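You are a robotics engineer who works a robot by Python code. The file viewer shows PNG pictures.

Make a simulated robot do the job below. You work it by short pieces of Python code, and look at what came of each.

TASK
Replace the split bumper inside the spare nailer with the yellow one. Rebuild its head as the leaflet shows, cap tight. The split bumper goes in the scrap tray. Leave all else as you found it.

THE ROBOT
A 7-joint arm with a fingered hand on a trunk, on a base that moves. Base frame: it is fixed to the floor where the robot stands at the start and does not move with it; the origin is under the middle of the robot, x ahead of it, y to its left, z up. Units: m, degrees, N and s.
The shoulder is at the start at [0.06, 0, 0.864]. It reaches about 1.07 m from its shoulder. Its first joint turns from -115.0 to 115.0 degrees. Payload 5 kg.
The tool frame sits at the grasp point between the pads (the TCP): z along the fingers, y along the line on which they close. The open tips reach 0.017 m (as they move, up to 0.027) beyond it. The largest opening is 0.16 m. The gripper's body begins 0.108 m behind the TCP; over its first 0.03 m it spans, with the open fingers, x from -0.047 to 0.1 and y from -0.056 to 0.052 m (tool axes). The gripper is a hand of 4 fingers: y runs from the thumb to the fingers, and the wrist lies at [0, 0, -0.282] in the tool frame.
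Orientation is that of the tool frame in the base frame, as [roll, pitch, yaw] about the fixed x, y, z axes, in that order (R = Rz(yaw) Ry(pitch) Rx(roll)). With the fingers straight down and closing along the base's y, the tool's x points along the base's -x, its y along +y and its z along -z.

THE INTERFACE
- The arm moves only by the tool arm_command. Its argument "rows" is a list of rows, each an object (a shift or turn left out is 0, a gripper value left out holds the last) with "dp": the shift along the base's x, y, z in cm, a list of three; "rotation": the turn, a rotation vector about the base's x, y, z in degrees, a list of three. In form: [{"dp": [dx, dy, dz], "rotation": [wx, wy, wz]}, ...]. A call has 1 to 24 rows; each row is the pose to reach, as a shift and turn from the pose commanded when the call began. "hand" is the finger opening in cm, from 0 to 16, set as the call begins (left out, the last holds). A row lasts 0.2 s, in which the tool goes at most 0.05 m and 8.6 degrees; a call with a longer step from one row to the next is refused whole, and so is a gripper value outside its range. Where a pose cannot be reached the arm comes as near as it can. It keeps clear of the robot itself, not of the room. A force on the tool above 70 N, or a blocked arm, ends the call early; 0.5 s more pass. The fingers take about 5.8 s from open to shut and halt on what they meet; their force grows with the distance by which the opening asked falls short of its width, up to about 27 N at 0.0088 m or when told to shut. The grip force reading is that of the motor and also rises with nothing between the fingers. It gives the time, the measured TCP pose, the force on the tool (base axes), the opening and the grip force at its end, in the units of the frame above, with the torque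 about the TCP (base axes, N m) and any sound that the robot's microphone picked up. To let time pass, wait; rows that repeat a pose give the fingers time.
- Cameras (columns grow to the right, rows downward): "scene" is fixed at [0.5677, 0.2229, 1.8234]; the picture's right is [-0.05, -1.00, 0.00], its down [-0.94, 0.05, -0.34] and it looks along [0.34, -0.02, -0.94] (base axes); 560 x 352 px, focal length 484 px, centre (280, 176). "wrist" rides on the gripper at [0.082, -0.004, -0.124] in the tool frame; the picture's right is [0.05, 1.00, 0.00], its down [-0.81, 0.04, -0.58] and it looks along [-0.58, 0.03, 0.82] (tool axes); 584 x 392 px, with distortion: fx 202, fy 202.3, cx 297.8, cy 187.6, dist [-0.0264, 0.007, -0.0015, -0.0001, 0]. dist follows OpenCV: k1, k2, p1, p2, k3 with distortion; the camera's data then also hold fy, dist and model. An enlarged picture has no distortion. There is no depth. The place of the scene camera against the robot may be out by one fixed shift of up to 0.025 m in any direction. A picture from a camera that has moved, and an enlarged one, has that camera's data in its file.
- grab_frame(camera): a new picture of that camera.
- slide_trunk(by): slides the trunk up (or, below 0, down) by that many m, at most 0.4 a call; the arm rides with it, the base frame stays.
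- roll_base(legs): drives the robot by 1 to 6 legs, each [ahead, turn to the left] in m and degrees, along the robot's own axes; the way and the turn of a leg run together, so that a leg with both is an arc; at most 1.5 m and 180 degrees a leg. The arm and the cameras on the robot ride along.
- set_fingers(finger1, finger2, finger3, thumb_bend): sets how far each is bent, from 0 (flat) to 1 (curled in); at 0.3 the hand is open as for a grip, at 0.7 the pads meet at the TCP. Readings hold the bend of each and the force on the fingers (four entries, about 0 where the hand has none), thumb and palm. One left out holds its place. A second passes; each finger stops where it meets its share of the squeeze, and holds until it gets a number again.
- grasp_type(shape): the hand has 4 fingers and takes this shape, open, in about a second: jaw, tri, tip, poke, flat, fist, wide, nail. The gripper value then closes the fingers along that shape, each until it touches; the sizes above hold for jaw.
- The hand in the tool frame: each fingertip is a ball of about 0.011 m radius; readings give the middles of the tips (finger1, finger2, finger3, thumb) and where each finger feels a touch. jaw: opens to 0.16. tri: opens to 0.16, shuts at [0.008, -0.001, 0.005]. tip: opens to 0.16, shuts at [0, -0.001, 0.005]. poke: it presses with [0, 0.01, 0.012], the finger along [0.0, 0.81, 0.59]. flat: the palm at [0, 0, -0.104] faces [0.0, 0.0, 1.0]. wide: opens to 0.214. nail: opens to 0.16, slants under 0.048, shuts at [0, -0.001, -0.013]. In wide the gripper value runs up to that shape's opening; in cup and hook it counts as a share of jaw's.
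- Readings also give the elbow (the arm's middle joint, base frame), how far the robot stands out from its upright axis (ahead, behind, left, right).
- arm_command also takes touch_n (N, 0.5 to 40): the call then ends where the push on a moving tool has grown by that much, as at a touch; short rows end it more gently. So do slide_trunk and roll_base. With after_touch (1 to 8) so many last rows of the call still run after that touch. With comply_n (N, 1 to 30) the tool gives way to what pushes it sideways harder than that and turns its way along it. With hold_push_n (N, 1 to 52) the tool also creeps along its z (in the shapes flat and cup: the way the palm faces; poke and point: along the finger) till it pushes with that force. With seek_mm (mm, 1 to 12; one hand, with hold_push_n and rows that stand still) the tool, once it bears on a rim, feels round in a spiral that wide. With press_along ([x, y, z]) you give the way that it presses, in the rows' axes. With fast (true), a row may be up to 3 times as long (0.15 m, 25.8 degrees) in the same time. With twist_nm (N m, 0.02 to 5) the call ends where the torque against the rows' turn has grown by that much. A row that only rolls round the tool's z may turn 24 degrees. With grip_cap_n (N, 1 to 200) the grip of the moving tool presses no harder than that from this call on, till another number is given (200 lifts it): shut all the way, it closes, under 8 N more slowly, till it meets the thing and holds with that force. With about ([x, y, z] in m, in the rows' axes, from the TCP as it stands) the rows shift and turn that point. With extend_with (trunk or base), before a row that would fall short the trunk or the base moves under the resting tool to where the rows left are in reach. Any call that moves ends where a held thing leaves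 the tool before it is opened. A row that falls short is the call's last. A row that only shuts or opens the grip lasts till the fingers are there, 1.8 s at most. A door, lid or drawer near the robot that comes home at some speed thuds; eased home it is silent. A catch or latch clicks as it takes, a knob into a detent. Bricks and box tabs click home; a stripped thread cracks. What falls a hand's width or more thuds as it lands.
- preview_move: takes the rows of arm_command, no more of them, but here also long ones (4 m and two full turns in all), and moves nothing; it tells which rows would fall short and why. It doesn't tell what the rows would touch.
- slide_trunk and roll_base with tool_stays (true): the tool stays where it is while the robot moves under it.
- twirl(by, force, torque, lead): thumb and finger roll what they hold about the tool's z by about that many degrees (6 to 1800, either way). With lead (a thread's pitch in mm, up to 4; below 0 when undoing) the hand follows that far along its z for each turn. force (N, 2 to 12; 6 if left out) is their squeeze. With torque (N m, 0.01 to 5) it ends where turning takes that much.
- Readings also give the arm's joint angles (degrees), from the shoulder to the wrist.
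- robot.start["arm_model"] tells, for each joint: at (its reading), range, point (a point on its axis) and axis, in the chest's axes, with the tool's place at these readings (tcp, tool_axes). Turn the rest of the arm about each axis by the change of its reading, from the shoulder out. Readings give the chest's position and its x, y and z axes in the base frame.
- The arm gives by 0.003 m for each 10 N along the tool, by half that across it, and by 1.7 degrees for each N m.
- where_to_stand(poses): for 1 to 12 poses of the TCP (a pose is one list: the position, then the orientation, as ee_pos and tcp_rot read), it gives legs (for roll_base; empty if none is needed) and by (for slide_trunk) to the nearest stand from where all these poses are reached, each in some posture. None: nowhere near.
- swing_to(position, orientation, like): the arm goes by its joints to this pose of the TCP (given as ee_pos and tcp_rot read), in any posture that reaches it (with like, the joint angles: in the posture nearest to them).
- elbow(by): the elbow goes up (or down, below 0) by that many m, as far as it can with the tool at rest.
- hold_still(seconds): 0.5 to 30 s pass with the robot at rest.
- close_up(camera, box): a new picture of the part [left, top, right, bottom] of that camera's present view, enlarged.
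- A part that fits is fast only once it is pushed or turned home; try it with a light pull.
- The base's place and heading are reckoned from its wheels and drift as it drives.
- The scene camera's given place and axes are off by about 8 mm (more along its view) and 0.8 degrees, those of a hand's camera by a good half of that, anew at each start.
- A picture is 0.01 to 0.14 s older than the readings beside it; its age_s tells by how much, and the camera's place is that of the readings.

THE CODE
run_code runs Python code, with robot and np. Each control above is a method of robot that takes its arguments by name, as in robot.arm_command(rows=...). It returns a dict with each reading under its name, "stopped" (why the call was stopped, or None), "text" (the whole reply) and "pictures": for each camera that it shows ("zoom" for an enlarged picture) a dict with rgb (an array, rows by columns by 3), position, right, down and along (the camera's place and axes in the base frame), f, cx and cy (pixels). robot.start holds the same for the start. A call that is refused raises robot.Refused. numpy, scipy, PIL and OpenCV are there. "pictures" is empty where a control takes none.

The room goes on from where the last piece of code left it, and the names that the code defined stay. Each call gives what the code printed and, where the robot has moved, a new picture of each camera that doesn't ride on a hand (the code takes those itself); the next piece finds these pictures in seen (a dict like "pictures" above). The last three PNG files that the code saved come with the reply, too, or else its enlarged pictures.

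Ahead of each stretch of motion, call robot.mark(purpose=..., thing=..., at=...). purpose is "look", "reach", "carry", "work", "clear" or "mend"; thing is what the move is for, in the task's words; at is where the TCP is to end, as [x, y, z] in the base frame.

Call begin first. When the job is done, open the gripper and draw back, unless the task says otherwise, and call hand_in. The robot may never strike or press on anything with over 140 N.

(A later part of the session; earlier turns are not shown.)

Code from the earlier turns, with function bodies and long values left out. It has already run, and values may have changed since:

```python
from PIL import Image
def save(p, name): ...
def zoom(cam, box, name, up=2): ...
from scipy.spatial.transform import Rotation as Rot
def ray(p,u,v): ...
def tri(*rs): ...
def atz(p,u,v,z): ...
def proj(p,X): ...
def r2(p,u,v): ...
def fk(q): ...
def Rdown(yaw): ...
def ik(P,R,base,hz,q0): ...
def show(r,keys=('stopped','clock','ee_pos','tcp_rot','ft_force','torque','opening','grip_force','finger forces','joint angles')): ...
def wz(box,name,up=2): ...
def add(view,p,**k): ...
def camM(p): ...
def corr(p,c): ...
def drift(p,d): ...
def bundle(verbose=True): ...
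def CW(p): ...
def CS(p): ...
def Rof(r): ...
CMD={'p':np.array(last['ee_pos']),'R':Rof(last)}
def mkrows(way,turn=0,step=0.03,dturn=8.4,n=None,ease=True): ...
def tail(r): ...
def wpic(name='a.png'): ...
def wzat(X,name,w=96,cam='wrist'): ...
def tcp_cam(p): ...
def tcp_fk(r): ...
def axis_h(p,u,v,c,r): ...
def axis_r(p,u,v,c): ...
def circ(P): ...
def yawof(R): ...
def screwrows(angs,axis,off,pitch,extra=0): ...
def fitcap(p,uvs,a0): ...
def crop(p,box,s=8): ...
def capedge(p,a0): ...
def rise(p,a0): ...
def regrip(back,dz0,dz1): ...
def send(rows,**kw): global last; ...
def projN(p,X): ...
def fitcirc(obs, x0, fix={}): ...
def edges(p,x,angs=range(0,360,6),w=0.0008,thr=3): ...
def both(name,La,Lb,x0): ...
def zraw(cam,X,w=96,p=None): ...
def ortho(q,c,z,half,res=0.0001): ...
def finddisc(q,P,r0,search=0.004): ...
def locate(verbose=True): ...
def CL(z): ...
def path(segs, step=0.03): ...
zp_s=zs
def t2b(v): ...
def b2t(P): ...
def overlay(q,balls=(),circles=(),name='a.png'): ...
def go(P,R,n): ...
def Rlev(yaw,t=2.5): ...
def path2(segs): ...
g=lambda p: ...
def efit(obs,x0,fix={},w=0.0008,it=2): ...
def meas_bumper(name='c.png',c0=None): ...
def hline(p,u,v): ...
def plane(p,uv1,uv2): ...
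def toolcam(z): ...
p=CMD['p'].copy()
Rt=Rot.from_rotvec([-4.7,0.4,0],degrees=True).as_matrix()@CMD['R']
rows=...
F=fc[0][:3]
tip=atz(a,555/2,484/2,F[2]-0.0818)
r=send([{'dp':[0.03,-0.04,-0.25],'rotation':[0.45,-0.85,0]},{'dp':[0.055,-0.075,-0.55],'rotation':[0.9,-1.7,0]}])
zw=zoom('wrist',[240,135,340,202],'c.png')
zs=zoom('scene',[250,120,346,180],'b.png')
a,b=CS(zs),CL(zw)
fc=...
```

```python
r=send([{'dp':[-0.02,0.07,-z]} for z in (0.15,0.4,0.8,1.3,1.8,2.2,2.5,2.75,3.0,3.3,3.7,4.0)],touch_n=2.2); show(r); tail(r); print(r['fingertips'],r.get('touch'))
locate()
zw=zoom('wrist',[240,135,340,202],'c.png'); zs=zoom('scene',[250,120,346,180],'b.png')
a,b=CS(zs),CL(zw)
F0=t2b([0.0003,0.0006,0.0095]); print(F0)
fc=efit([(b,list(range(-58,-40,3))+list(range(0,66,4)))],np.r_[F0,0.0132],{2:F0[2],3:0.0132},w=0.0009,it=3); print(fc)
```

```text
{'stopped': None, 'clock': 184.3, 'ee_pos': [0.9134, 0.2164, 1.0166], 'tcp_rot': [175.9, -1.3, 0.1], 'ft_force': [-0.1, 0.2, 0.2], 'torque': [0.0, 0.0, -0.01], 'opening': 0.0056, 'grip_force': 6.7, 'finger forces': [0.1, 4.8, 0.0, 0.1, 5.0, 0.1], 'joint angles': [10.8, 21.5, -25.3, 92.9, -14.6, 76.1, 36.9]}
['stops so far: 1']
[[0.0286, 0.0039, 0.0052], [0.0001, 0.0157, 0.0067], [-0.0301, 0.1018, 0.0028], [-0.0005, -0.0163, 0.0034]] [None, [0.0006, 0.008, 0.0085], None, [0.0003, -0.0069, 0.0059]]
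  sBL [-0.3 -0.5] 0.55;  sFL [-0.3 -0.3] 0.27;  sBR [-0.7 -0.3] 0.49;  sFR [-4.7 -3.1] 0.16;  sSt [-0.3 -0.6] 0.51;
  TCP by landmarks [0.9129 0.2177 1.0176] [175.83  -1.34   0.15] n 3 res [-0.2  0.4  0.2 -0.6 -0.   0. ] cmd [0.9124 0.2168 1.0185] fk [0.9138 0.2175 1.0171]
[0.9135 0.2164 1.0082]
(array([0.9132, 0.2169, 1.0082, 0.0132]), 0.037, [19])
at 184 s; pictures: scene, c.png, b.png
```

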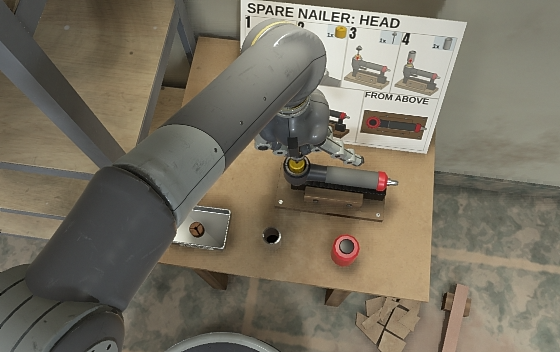

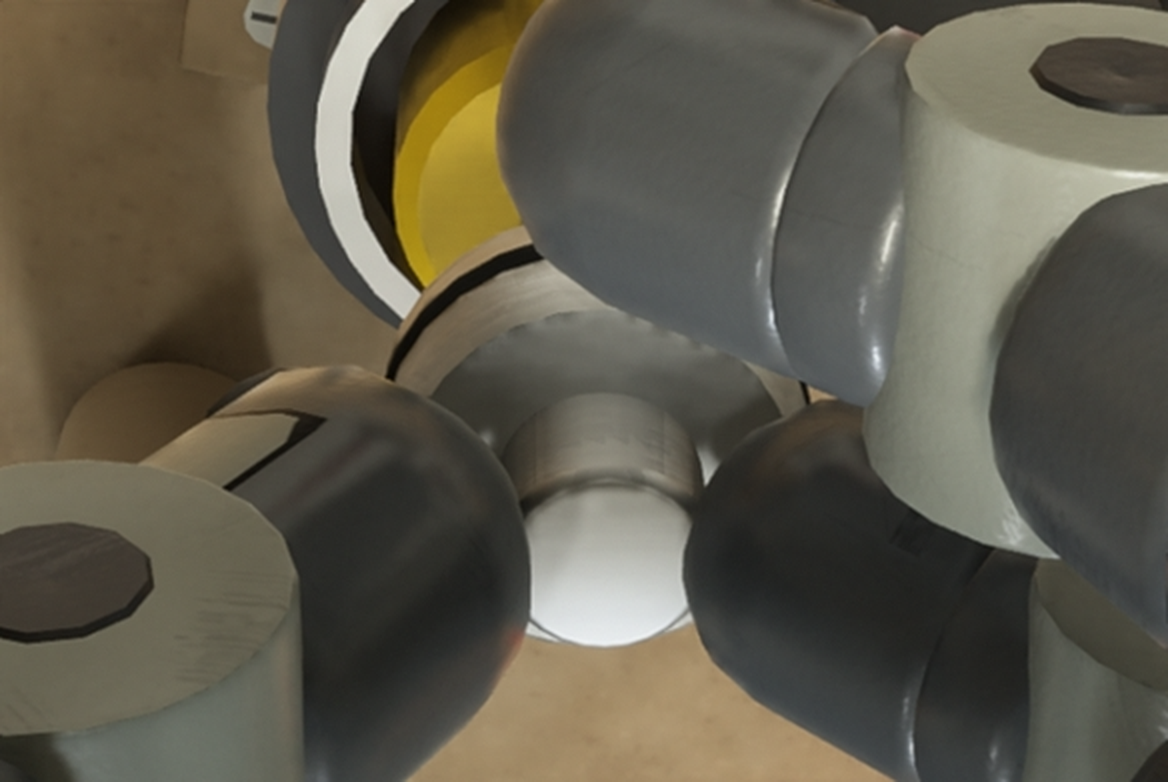

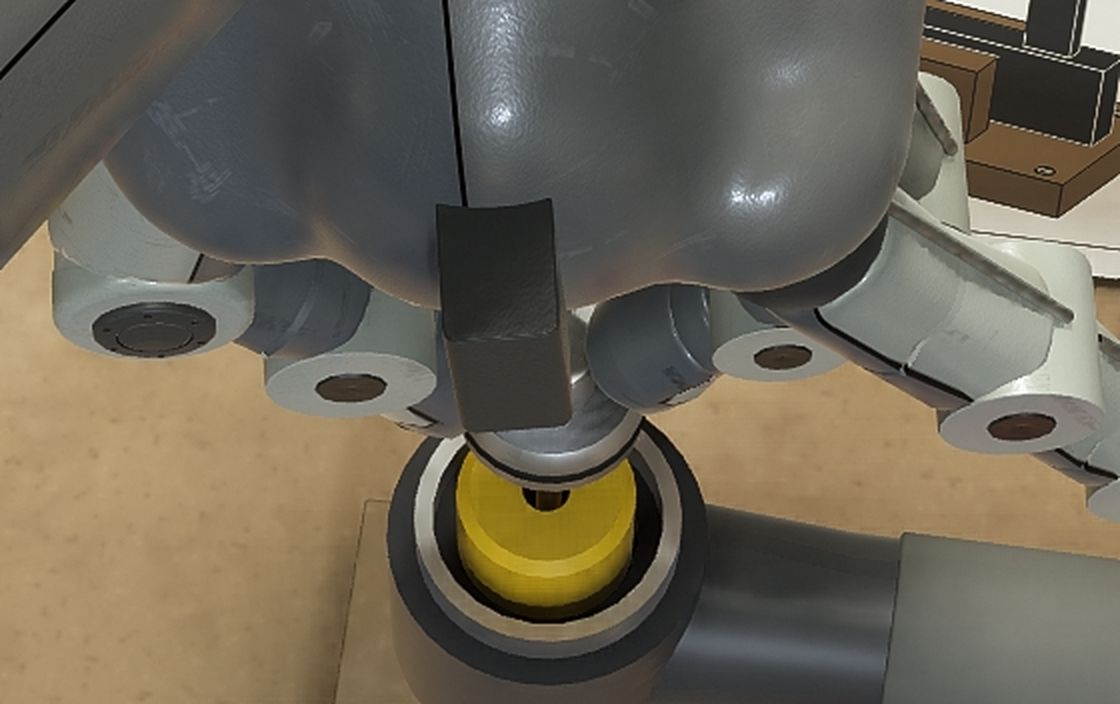

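```python
r=send([{'dp':[-0.05,0,-z]} for z in (0.4,0.9,1.4,1.9,2.4,2.8,3.1,3.3,3.45,3.6,3.75,3.9)],touch_n=4); show(r); tail(r); print(r['fingertips'],r.get('touch'))
locate()
zw=zoom('wrist',[240,135,340,202],'c.png'); zs=zoom('scene',[250,130,346,190],'b.png')
a,b=CS(zs),CL(zw)
F0=t2b([0.0,0.0,0.0095]); print(F0)
fc=efit([(b,list(range(-58,-40,3))+list(range(0,66,4)))],np.r_[F0,0.0132],{2:0.974,3:0.0132},w=0.0009,it=3); print(fc)
```

```text
{'stopped': "stopped in row 12: the force on the tool changed by as much as was asked; the commanded pose now lies on the row's line, as far along as the tool got", 'clock': 187.2, 'ee_pos': [0.913, 0.2171, 0.9829], 'tcp_rot': [175.9, -1.4, 0.1], 'ft_force': [-1.0, -0.4, 1.5], 'torque': [0.0, -0.01, -0.02], 'opening': 0.0051, 'grip_force': 7.1, 'finger forces': [0.0, 6.2, 0.1, 0.1, 5.8, 0.0], 'joint angles': [11.0, 23.2, -24.9, 95.8, -11.9, 70.5, 38.3]}
['stops so far: 1', "stopped in row 12: the force on the tool changed by as much as was asked; the commanded pose now lies on the row's line, as far along as the tool got"]
[[0.0286, 0.0039, 0.0052], [0.0012, 0.0151, 0.0069], [-0.0301, 0.1018, 0.0028], [-0.0005, -0.0163, 0.0034]] [None, [-0.0004, 0.0085, 0.0104], None, [0.0001, -0.0075, 0.0061]]
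  sBL [-0.6 -1. ] 0.54;  sFL [-0.8 -0.7] 0.27;  sBR [-1.  -1.4] 0.45;  sFR [-2.8 -2.6] 0.22;  sSt [-0.5 -0.7] 0.45;
  TCP by landmarks [0.9125 0.2179 0.9836] [175.74  -1.39   0.15] n 3 res [-0.3  0.4  0.1 -0.5  0.1 -0.1] cmd [0.9119 0.2168 0.9829] fk [0.9138 0.2177 0.9828]
[0.9127 0.2172 0.9742]
(array([0.9127, 0.2175, 0.974 , 0.0132]), 0.037, [21])
at 187 s; pictures: scene, c.png, b.png
```

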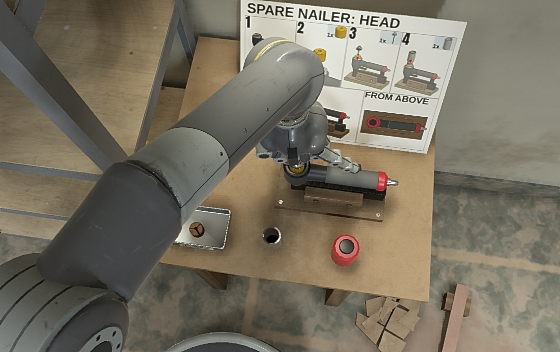

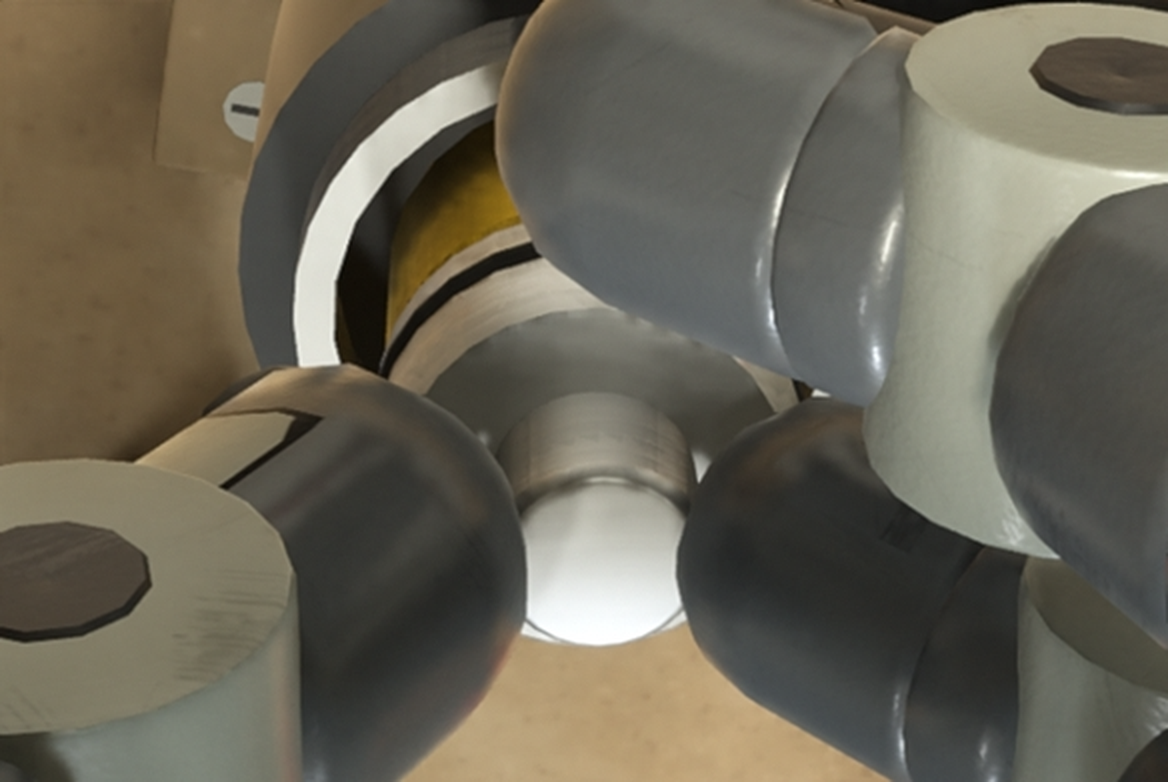

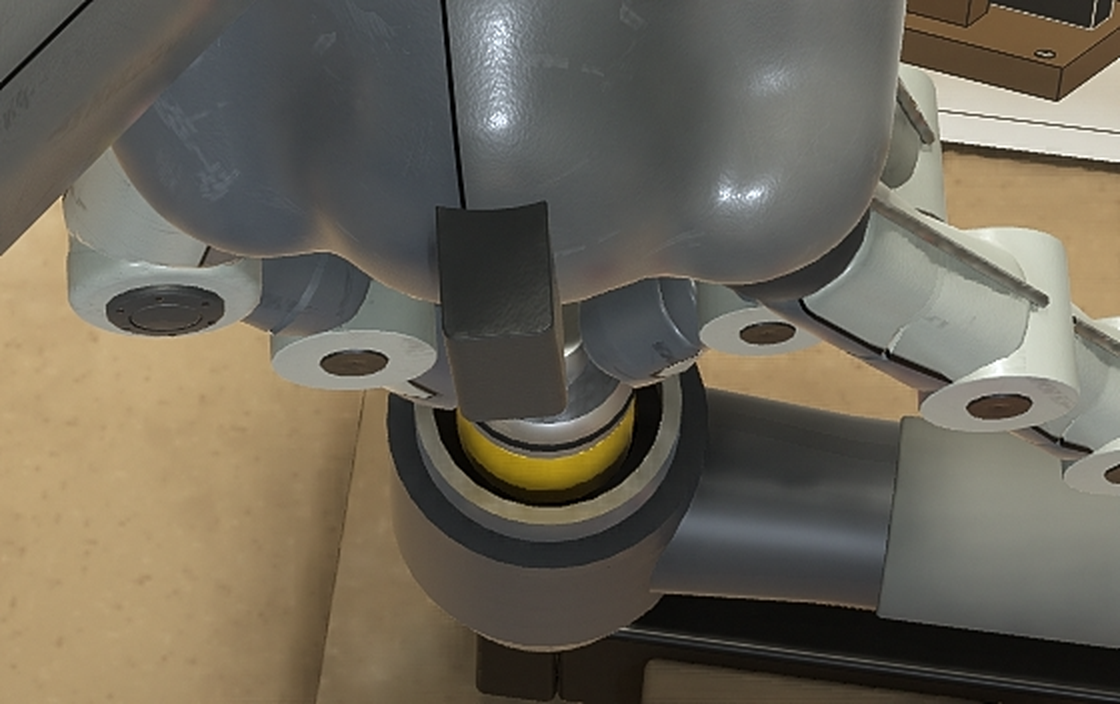

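```python
robot.mark(purpose='clear',thing='piston',at=[0.912,0.216,1.02])
r=send([{'dp':[0,-0.06,0.05]}]*4,hand=5.2); show(r); tail(r)
assert r['opening']>0.03
robot.mark(purpose='reach',thing='sleeve',at=[0.792,0.28,0.853])
p=CMD['p'].copy()
rows=path2([([[p[0],p[1],1.015]],None,0.025),([[0.88,0.235,1.035],[0.82,0.265,1.015],[0.797,0.278,0.96],[0.792,0.28,0.90]],Rdown(-70),0.032)])
r=send(rows); show(r); tail(r); print(r['fingertips'])
zw=zoom('wrist',[235,108,345,182],'c.png'); b=toolcam(zw)
f1=efit([(b,list(range(0,360,5)))],[0.0095,0.001,-0.036,0.0184],{3:0.0184},w=0.0014,it=3); print(f1)
f2=efit([(b,list(range(0,360,5)))],f1[0]-[0,0,0,0.003],{2:f1[0][2]},w=0.0008,it=3); print(f2)
overlay(b,[],[f1[0],f2[0]],'c.png')
zs=zoom('scene',[250,130,346,190],'b.png'); a=CS(zs); zp_s2=zs
print('knob',efit([(a,list(range(-100,100,6)))],[0.9127,0.217,0.9833,0.0069],{2:0.9833},w=0.0008),'before',efit([(CS(zp_s),list(range(-100,100,6)))],[0.9131,0.2177,0.9833,0.0069],{2:0.9833},w=0.0008))
```

```text
{'stopped': None, 'clock': 189.1, 'ee_pos': [0.913, 0.2177, 0.9839], 'tcp_rot': [175.9, -1.4, 0.1], 'ft_force': [-0.5, -0.7, -0.2], 'torque': [-0.02, 0.04, 0.0], 'opening': 0.0511, 'grip_force': 0.1, 'finger forces': [0.0, 0.0, 0.1, 0.0, 0.0, 0.0], 'joint angles': [11.1, 23.2, -24.9, 95.7, -11.9, 70.6, 38.2]}
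['stops so far: 1']
{'stopped': None, 'clock': 192.2, 'ee_pos': [0.7922, 0.2819, 0.8988], 'tcp_rot': [179.9, -0.3, -70.4], 'ft_force': [0.2, 0.4, -0.1], 'torque': [-0.04, -0.02, 0.03], 'opening': 0.0512, 'grip_force': 0.0, 'finger forces': [0.1, 0.1, 0.0, 0.0, 0.0, 0.1], 'joint angles': [1.1, 14.4, -33.9, 123.3, -2.8, 52.6, 109.8]}
['stops so far: 1']
[[0.0302, 0.0356, 0.0061], [0.0003, 0.0358, 0.0056], [-0.0302, 0.1247, -0.0152], [0.0003, -0.0401, 0.0039]]
(array([ 0.0099,  0.0025, -0.0353,  0.0184]), 0.037, [70])
(array([ 0.0099,  0.0025, -0.0353,  0.0154]), 0.04, [69])
knob (array([0.9123, 0.2172, 0.9833, 0.0069]), 0.064, [32]) before (array([0.9132, 0.2176, 0.9833, 0.0068]), 0.054, [29])
at 192 s; pictures: scene, c.png, b.png
```

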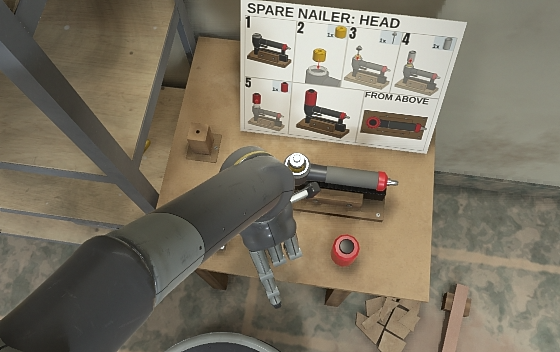

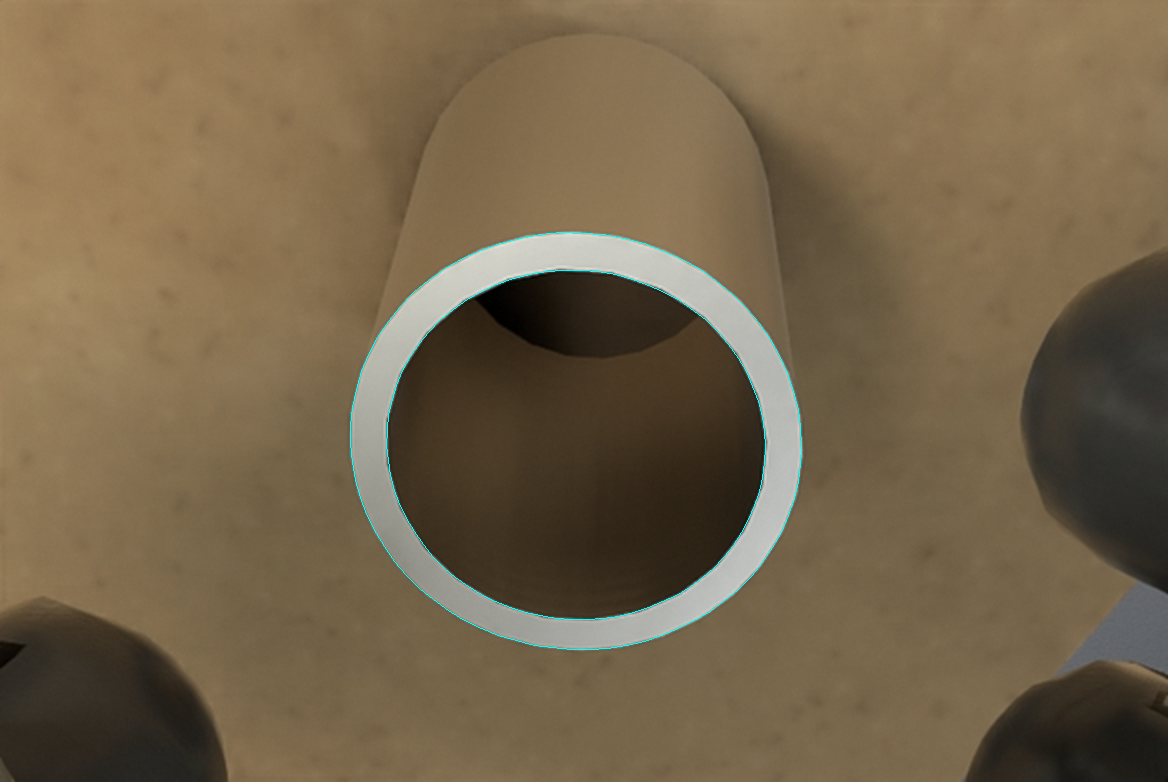

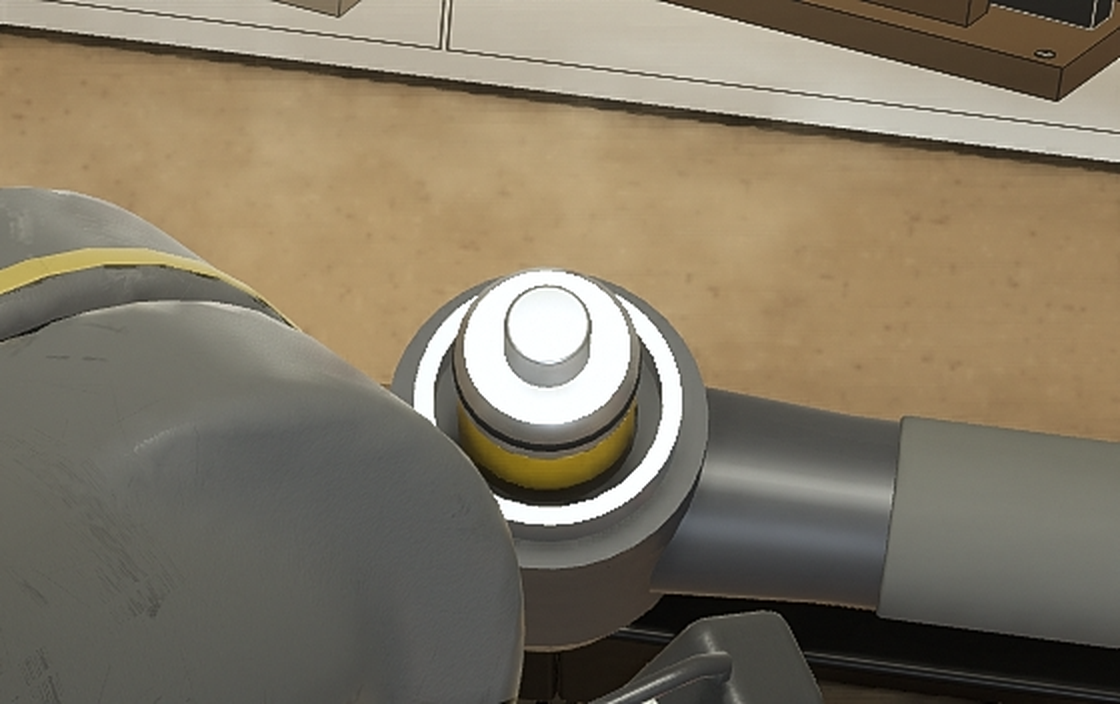

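```python
d=Rot.from_euler('z',-70,degrees=True).apply([0.0002,0.0013,-0.048])
r=send(go(CMD['p']+d,CMD['R'],4)); show(r)
r=send([{'dp':[0,0,0]}]*2,hand=0,grip_cap_n=16); show(r); print(r['fingertips'],r.get('touch'),r.get('mean force'))
def sleeve_in_hand(name='c.png',x0=(0.0097,0.0012,0.0127)):
    zw=zoom('wrist',[228,120,354,205],name); b=toolcam(zw)
    f1=efit([(b,list(range(0,360,5)))],list(x0)+[0.0154],{3:0.0154},w=0.0014,it=3)
    f2=efit([(b,list(range(-25,70,4)))],[f1[0][0],f1[0][1],0,0.0184][:2]+[f1[0][2]-0.058,0.0184],{2:f1[0][2]-0.058,3:0.0184},w=0.0014,it=3)
    print('top',f1,'bottom',f2); overlay(b,[],[f1[0],f2[0]],name); return f1[0][:3],f2[0][:3]
s0=sleeve_in_hand('a.png')
robot.mark(purpose='carry',thing='sleeve',at=[0.903,0.2147,0.988])
p=CMD['p'].copy()
rows=path2([([[p[0],p[1],0.90]],None,0.022),([[0.797,0.278,0.98],[0.82,0.263,1.04],[0.865,0.237,1.06],[0.9028,0.2147,1.052]],Rdown(0),0.032),([[0.9028,0.2147,1.032]],None,0.015)])
r=send(rows); show(r); tail(r); print(r['fingertips'],r.get('touch'))
locate(); s1=sleeve_in_hand()
FL=np.diag([1.,-1,-1]); print('world top',t2b(FL@s1[0]),'bottom',t2b(FL@s1[1]))
zs=zoom('scene',[250,130,346,190],'b.png')
```

```text
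{'stopped': None, 'clock': 193.3, 'ee_pos': [0.7943, 0.282, 0.8514], 'tcp_rot': [179.9, -0.2, -70.1], 'ft_force': [-0.4, 0.3, 0.5], 'torque': [-0.02, -0.01, 0.0], 'opening': 0.0512, 'grip_force': 0.0, 'finger forces': [0.1, 0.1, 0.1, 0.0, 0.1, 0.0], 'joint angles': [3.5, 20.2, -31.5, 124.8, 4.7, 45.2, 107.4]}
{'stopped': None, 'clock': 195.8, 'ee_pos': [0.7942, 0.2821, 0.8516], 'tcp_rot': [180.0, -0.2, -70.1], 'ft_force': [0.1, 0.0, -0.6], 'torque': [0.02, 0.0, -0.01], 'opening': 0.0257, 'grip_force': 11.6, 'finger forces': [4.3, 4.1, 0.0, 0.1, 8.6, 0.1], 'joint angles': [3.5, 20.1, -31.5, 124.9, 4.7, 45.1, 107.4]}
[[0.0301, 0.0161, 0.0055], [0.0001, 0.0243, 0.0059], [-0.0307, 0.1057, -0.0008], [-0.0004, -0.0266, 0.0034]] [[0.025, 0.0106, 0.0065], [0.0023, 0.0163, 0.0062], None, [0.0026, -0.0174, 0.0039]] [0.03, -0.09, -0.13]
top (array([ 0.0101, -0.0003,  0.013 ,  0.0154]), 0.08, [37]) bottom (array([ 0.01  ,  0.001 , -0.045 ,  0.0184]), 0.053, [24])
{'stopped': None, 'clock': 199.4, 'ee_pos': [0.9038, 0.216, 1.0313], 'tcp_rot': [-180.0, -0.1, -0.3], 'ft_force': [0.6, 0.5, 0.1], 'torque': [-0.01, -0.01, 0.0], 'opening': 0.0263, 'grip_force': 11.4, 'finger forces': [5.1, 5.0, 0.1, 0.0, 9.7, 0.1], 'joint angles': [12.0, 22.1, -27.1, 90.0, -13.4, 83.4, 30.6]}
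['stops so far: 1']
[[0.0301, 0.0161, 0.0055], [0.0001, 0.0243, 0.0059], [-0.0293, 0.093, 0.0041], [-0.0003, -0.0266, 0.004]] [[0.0252, 0.0102, 0.006], [0.0017, 0.0157, 0.0043], None, [0.002, -0.0166, 0.0037]]
  sBL [-1.2 -0.5] 0.53;  sFL [3.4 0.8] 0.25;  sBR [-1.4 -0.7] 0.51;  sFR [ 1.8 -1.2] 0.13;  sSt [-1.4 -0.2] 0.48;
  TCP by landmarks [0.9033 0.2165 1.0328] [-179.96   -0.04   -0.22] n 3 res [-0.3  0.6  0.  -0.3  0.2 -0.4] cmd [0.9028 0.2147 1.032 ] fk [0.9048 0.2155 1.0322]
top (array([0.0111, 0.0005, 0.0147, 0.0154]), 0.241, [23]) bottom (array([ 0.012 , -0.0004, -0.0433,  0.0184]), 0.222, [19])
world top [0.9144 0.2169 1.0475] bottom [0.9154 0.2161 0.9895]
at 199 s; pictures: scene, a.png, c.png, b.png
```

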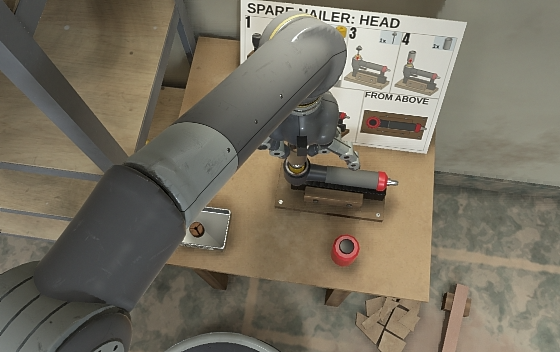

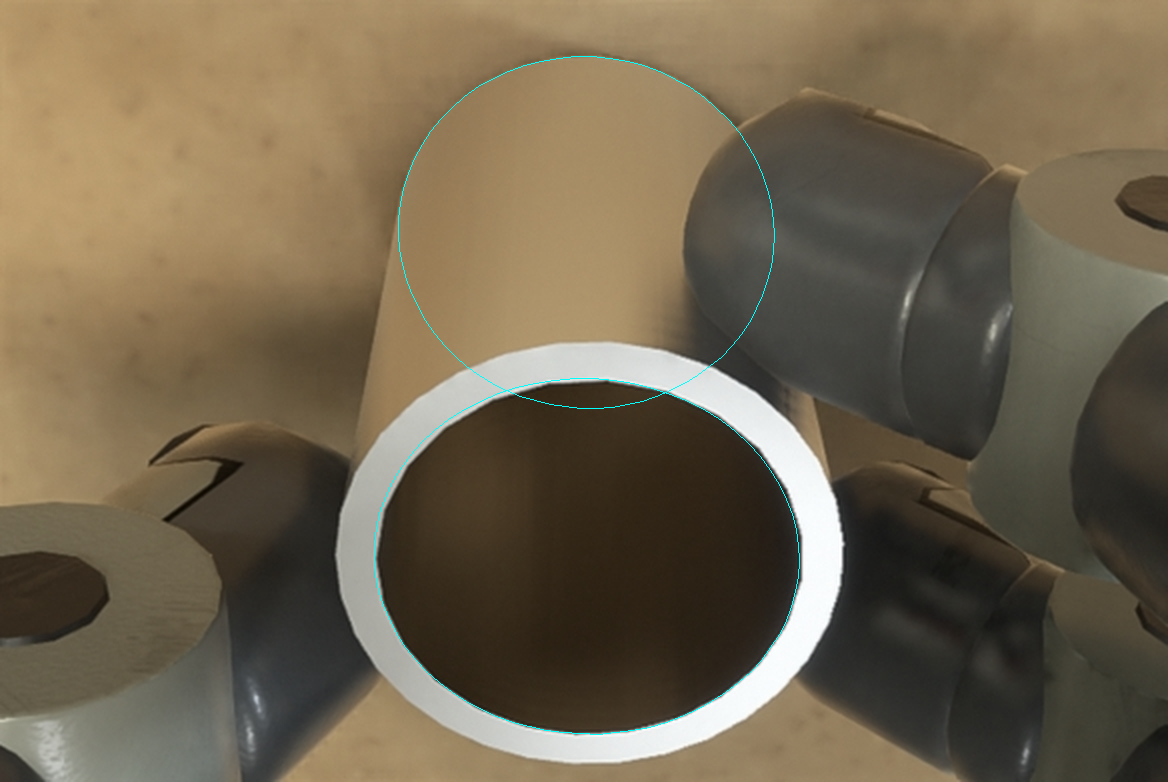

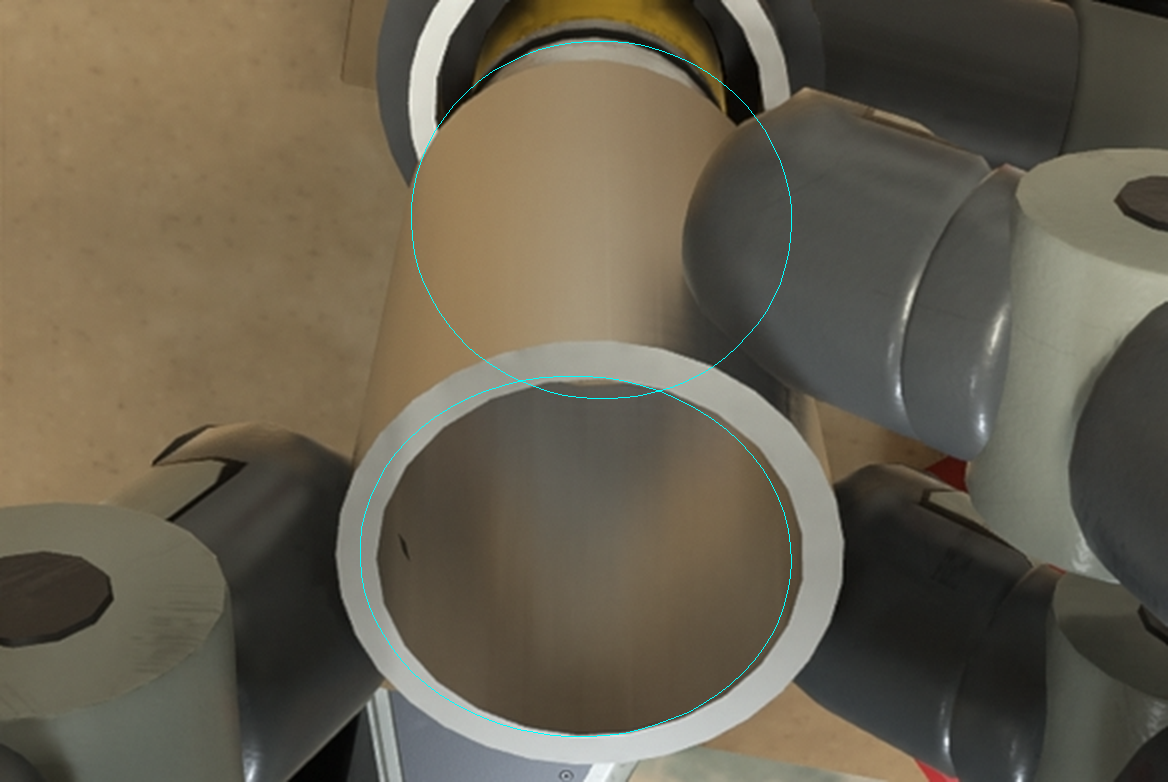

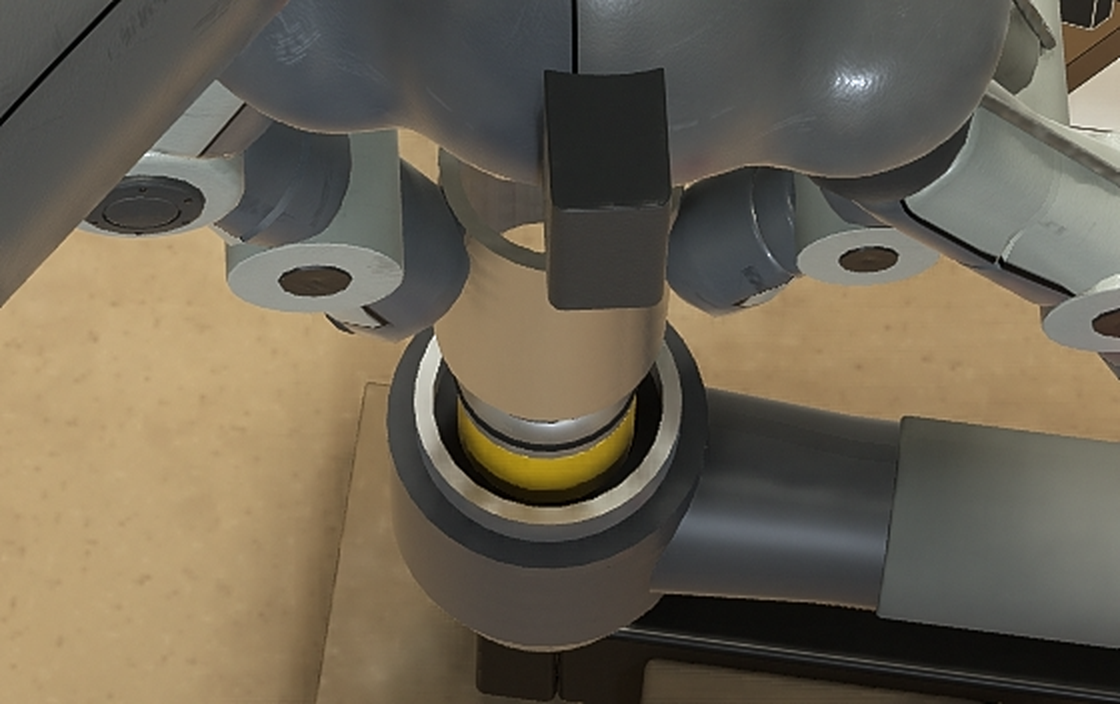

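```python
zw=zoom('wrist',[228,120,354,205],'c.png'); a,b=CS(zs),CL(zw)
bo=fitcirc([(b,[(595,59),(520,70),(470,97),(440,128),(412,182),(690,86),(735,124)]),(a,[(550,422),(500,412),(460,381),(600,412),(640,381)])],[0.913,0.2168,0.988,0.0184],{3:0.0184}); print(bo)
bo=efit([(b,list(range(-45,70,4))),(a,list(range(110,250,4)))],bo[0],{3:0.0184},w=0.0004); print(bo)
to=efit([(b,list(range(0,360,5)))],np.r_[t2b([0.0101,0.0003,-0.013]),0.0184],{2:bo[0][2]+0.058},w=0.0006); print(to)
zw2=zoom('wrist',[235,100,345,174],'a.png'); print('neck',efit([(CL(zw2),list(range(-90,95,4)))],[0.9127,0.2168,0.951,0.0218],{2:0.951,3:0.0218},w=0.0006))
overlay(b,[],[bo[0],to[0]],'c.png'); overlay(a,[],[bo[0],to[0]],'b.png')
```

```text
(array([0.9129, 0.217 , 0.9868, 0.0184]), 0.102)
(array([0.9129, 0.217 , 0.9871, 0.0184]), 0.093, [26, 28])
(array([0.9128, 0.2159, 1.0451, 0.0184]), 0.11, [72])
neck (array([0.913 , 0.2168, 0.951 , 0.0218]), 0.033, [44])
at 199 s; pictures: a.png, c.png, b.png
```

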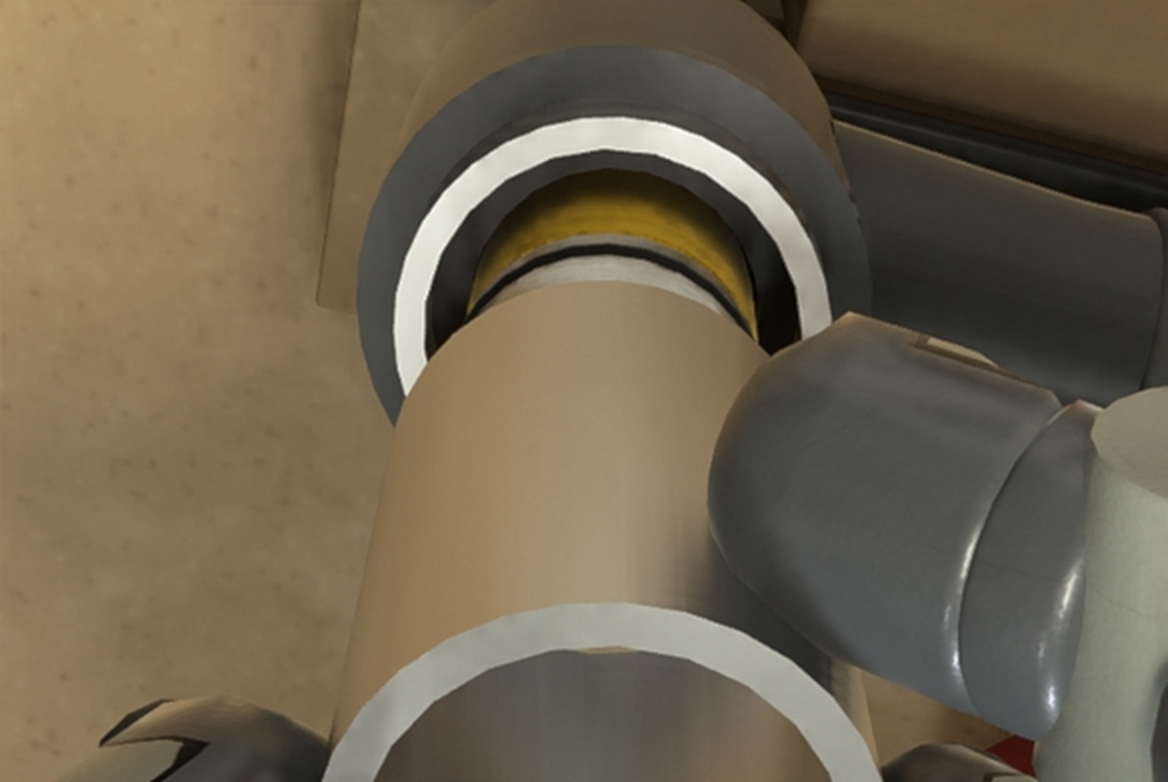

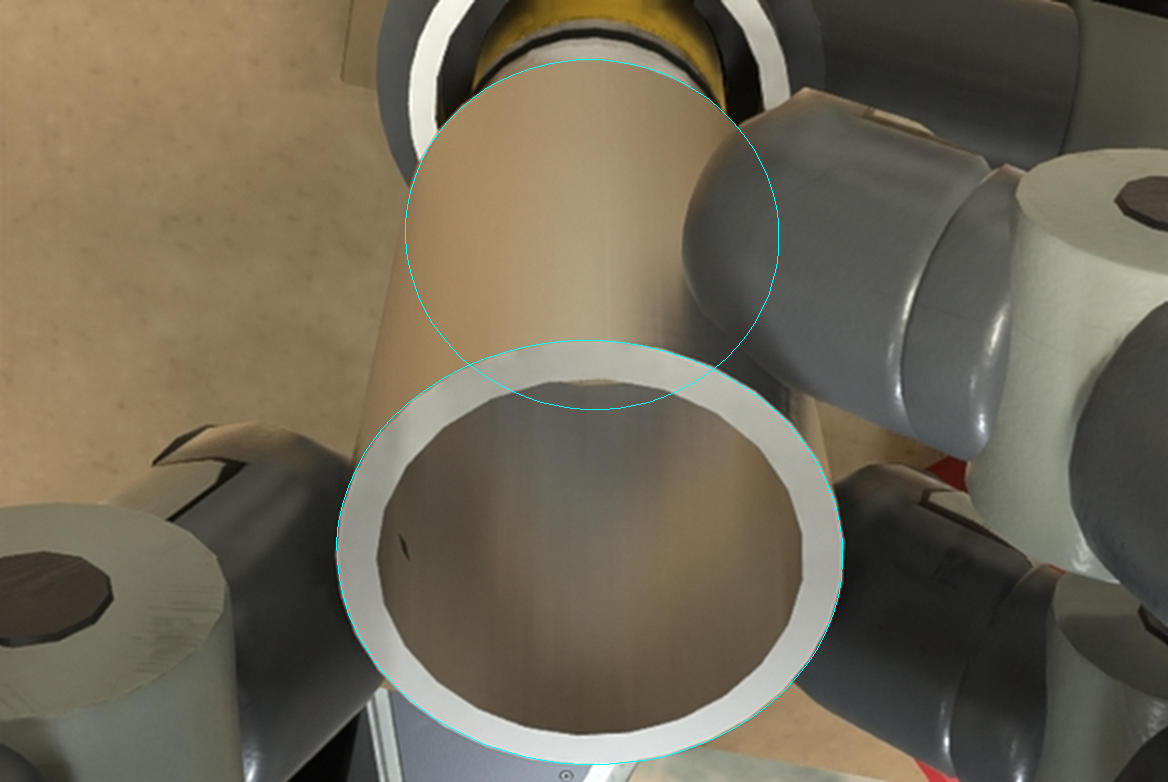

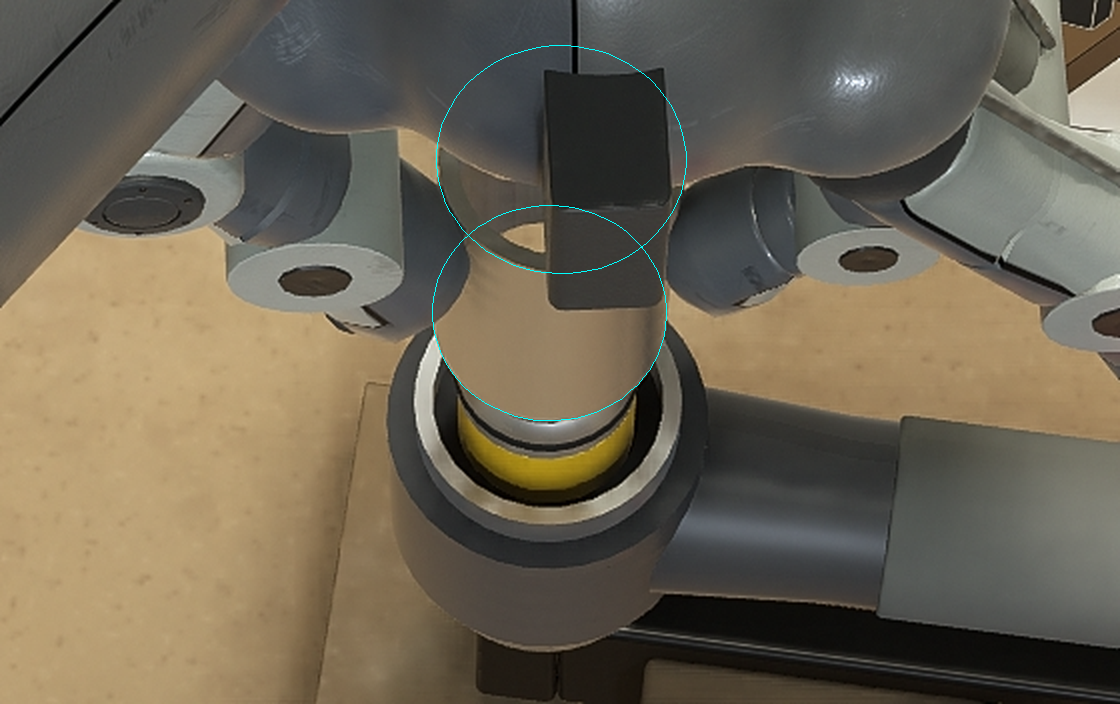

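```python
R_before=CMD['R'].copy()
rows=[{'dp':[-0.02,0.03,-0.25],'rotation':[-0.5,0,0]}]+[{'dp':[-0.04,0.06,-z],'rotation':[-1.0,0,0]} for z in (0.7,1.1,1.4,1.7,2.0,2.4,2.8,3.1)]
r=send(rows,touch_n=3); show(r); tail(r)
def meas_sleeve():
    locate(); zw=zoom('wrist',[226,112,356,205],'c.png'); zs=zoom('scene',[250,130,346,190],'b.png'); a,b=CS(zs),CL(zw)
    B=t2b([0.0096,-0.0005,0.0457])
    bo=efit([(b,list(range(-45,60,4))),(a,list(range(130,230,4)))],np.r_[B,0.0184],{3:0.0184},w=0.0004); print(B,'bottom',bo)
    to=efit([(b,list(range(0,360,5)))],np.r_[t2b([0.0097,0.0005,-0.0125]),0.0184],{3:0.0184},w=0.0006); print('top',to)
    overlay(b,[],[bo[0],to[0]],'a.png'); return zw,zs
zw,zs=meas_sleeve()
```

```text
{'stopped': None, 'clock': 201.6, 'ee_pos': [0.9032, 0.2166, 1.0005], 'tcp_rot': [179.2, 0.0, -0.4], 'ft_force': [0.5, 0.4, -0.9], 'torque': [0.0, 0.01, -0.01], 'opening': 0.0263, 'grip_force': 11.4, 'finger forces': [5.0, 5.0, 0.0, 0.0, 9.9, 0.0], 'joint angles': [11.4, 23.1, -27.0, 93.3, -11.5, 77.6, 33.0]}
['stops so far: 1']
  sBL [-0.4  0.3] 0.54;  sFL [ 4.3 -1.9] 0.23;  sBR [-0.6 -0. ] 0.5;  sFR [ 2.8 -1.1] 0.15;  sSt [-0.4  0.6] 0.31;
  TCP by landmarks [0.9026 0.2171 1.0019] [178.96  -0.08  -0.17] n 2 res [ 0.1  0.1 -0.  -0.2] cmd [0.9024 0.2153 1.001 ] fk [0.904  0.216  1.0016]
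[0.9123 0.2168 0.9562] bottom (array([0.9123, 0.2168, 0.9565, 0.0184]), 0.103, [27, 21])
top (array([0.9123, 0.2167, 1.0145, 0.0184]), 0.046, [70])
at 202 s; pictures: scene, c.png, b.png, a.png
```

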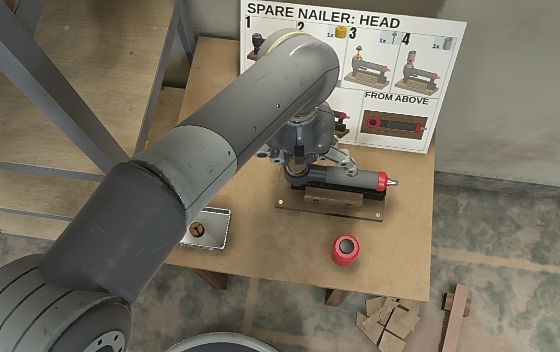

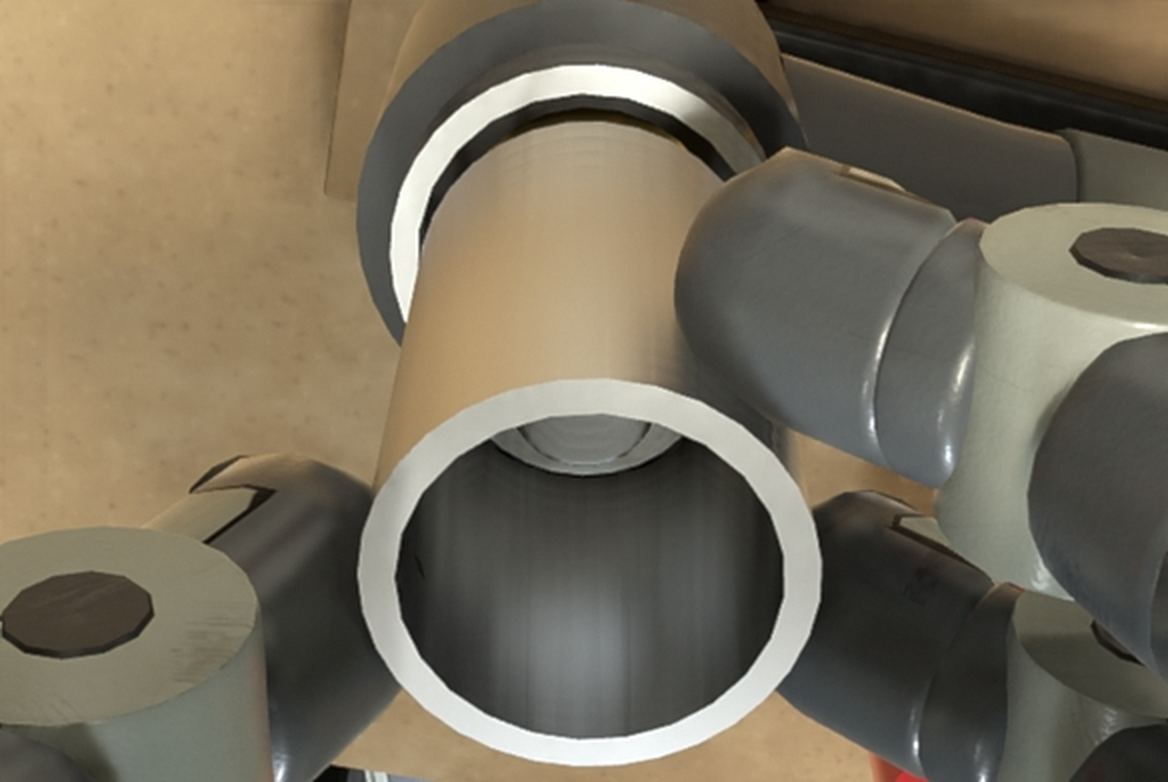

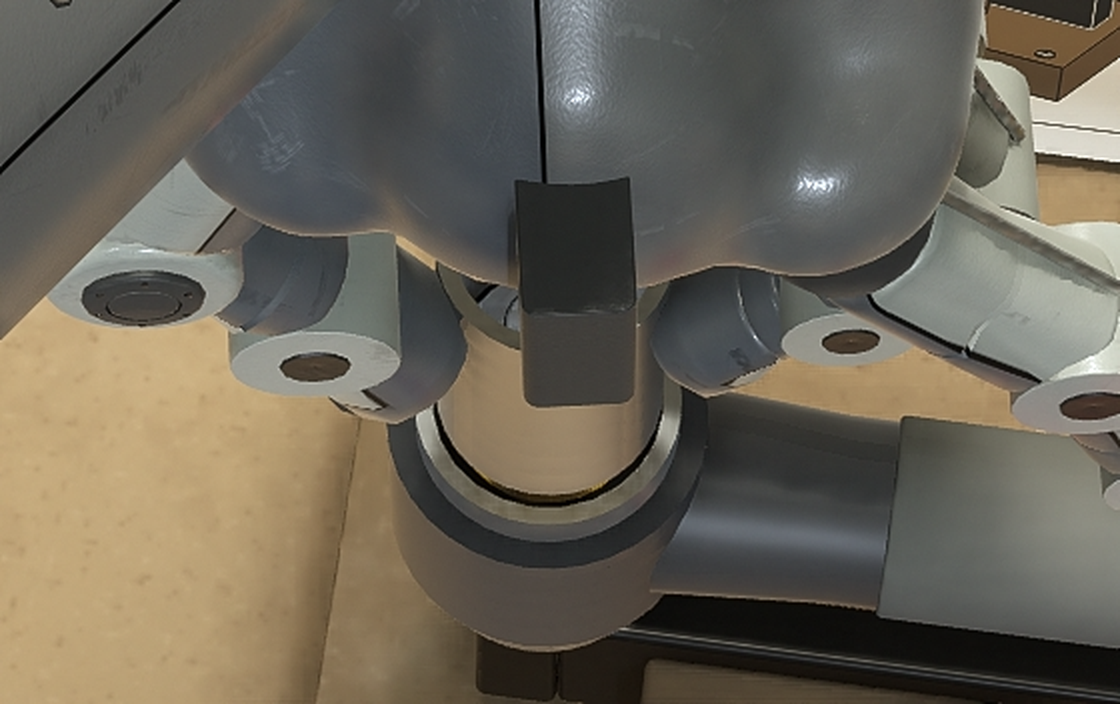

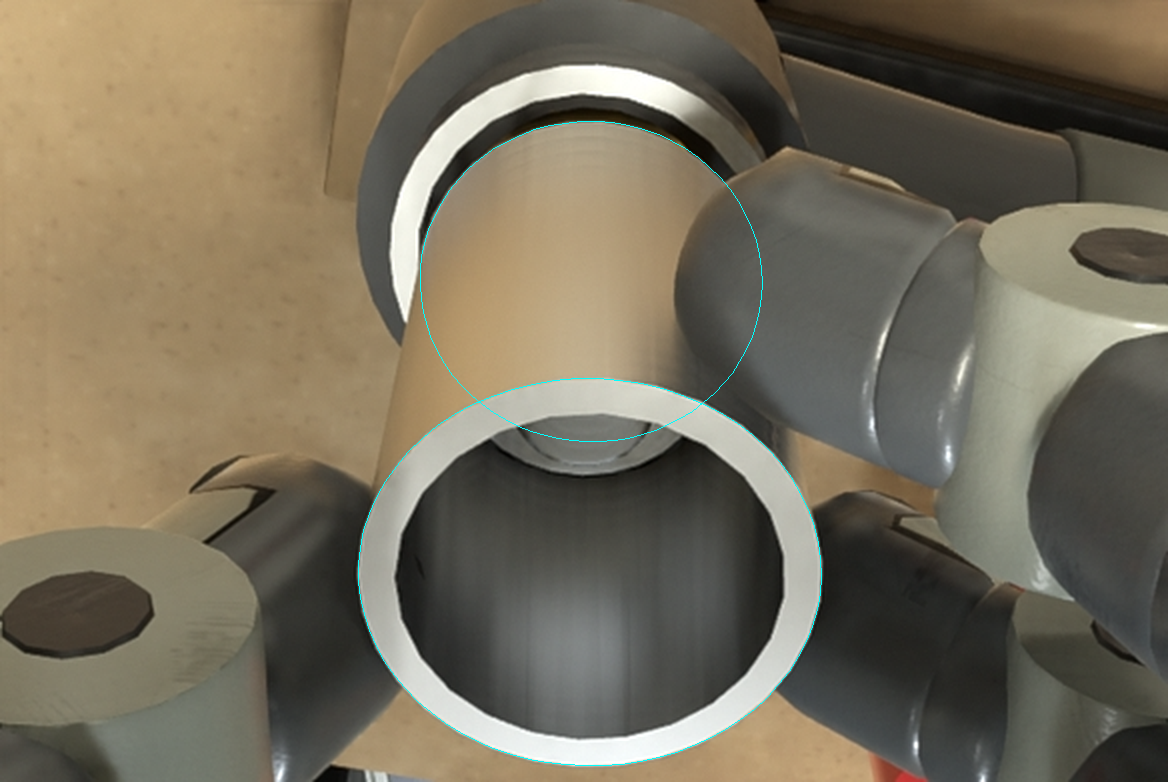

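```python
r=send([{'dp':[0.04,0,-z]} for z in (0.2,0.4,0.6,0.8,1.0,1.2,1.35,1.5,1.65,1.8,1.95)],touch_n=6); show(r); tail(r); print(r['fingertips'],r.get('touch'))
locate(); zw=zoom('wrist',[226,112,356,205],'c.png'); zs=zoom('scene',[250,130,346,190],'b.png'); a,b=CS(zs),CL(zw)
to=efit([(b,list(range(0,360,5)))],np.r_[t2b([0.0097,0.0005,-0.0125]),0.0184],{3:0.0184},w=0.0008); print('top',to)
```

```text
{'stopped': "stopped in row 11: the force on the tool changed by as much as was asked; the commanded pose now lies on the row's line, as far along as the tool got", 'clock': 204.3, 'ee_pos': [0.9029, 0.2157, 0.9878], 'tcp_rot': [179.1, -0.1, -0.4], 'ft_force': [0.1, -0.7, 2.8], 'torque': [-0.01, -0.03, -0.01], 'opening': 0.0263, 'grip_force': 15.8, 'finger forces': [6.6, 7.1, 0.0, 0.1, 13.8, 0.0], 'joint angles': [11.5, 23.8, -26.8, 94.6, -10.2, 75.2, 33.5]}
['stops so far: 1', "stopped in row 11: the force on the tool changed by as much as was asked; the commanded pose now lies on the row's line, as far along as the tool got"]
[[0.0301, 0.0161, 0.0055], [0.0001, 0.0243, 0.0059], [-0.0299, 0.0952, 0.0036], [-0.0005, -0.026, 0.0032]] [[0.0247, 0.0098, 0.005], [0.0019, 0.0158, 0.0052], None, [0.002, -0.0174, 0.0037]]
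  sBL [-1.4 -1.7] 0.55;  sFL [ 2.8 -2.3] 0.24;  sBR [-1.2 -1.2] 0.49;  sFR [-1.5  2.3] 0.16;
  TCP by landmarks [0.9025 0.2164 0.988 ] [179.09  -0.11  -0.16] n 2 res [-0.3 -0.3  0.1  0.2] cmd [0.9028 0.2153 0.9872] fk [0.9036 0.2165 0.9867]
top (array([0.9122, 0.2161, 1.001 , 0.0184]), 0.044, [68])
at 204 s; pictures: scene, c.png, b.png
```

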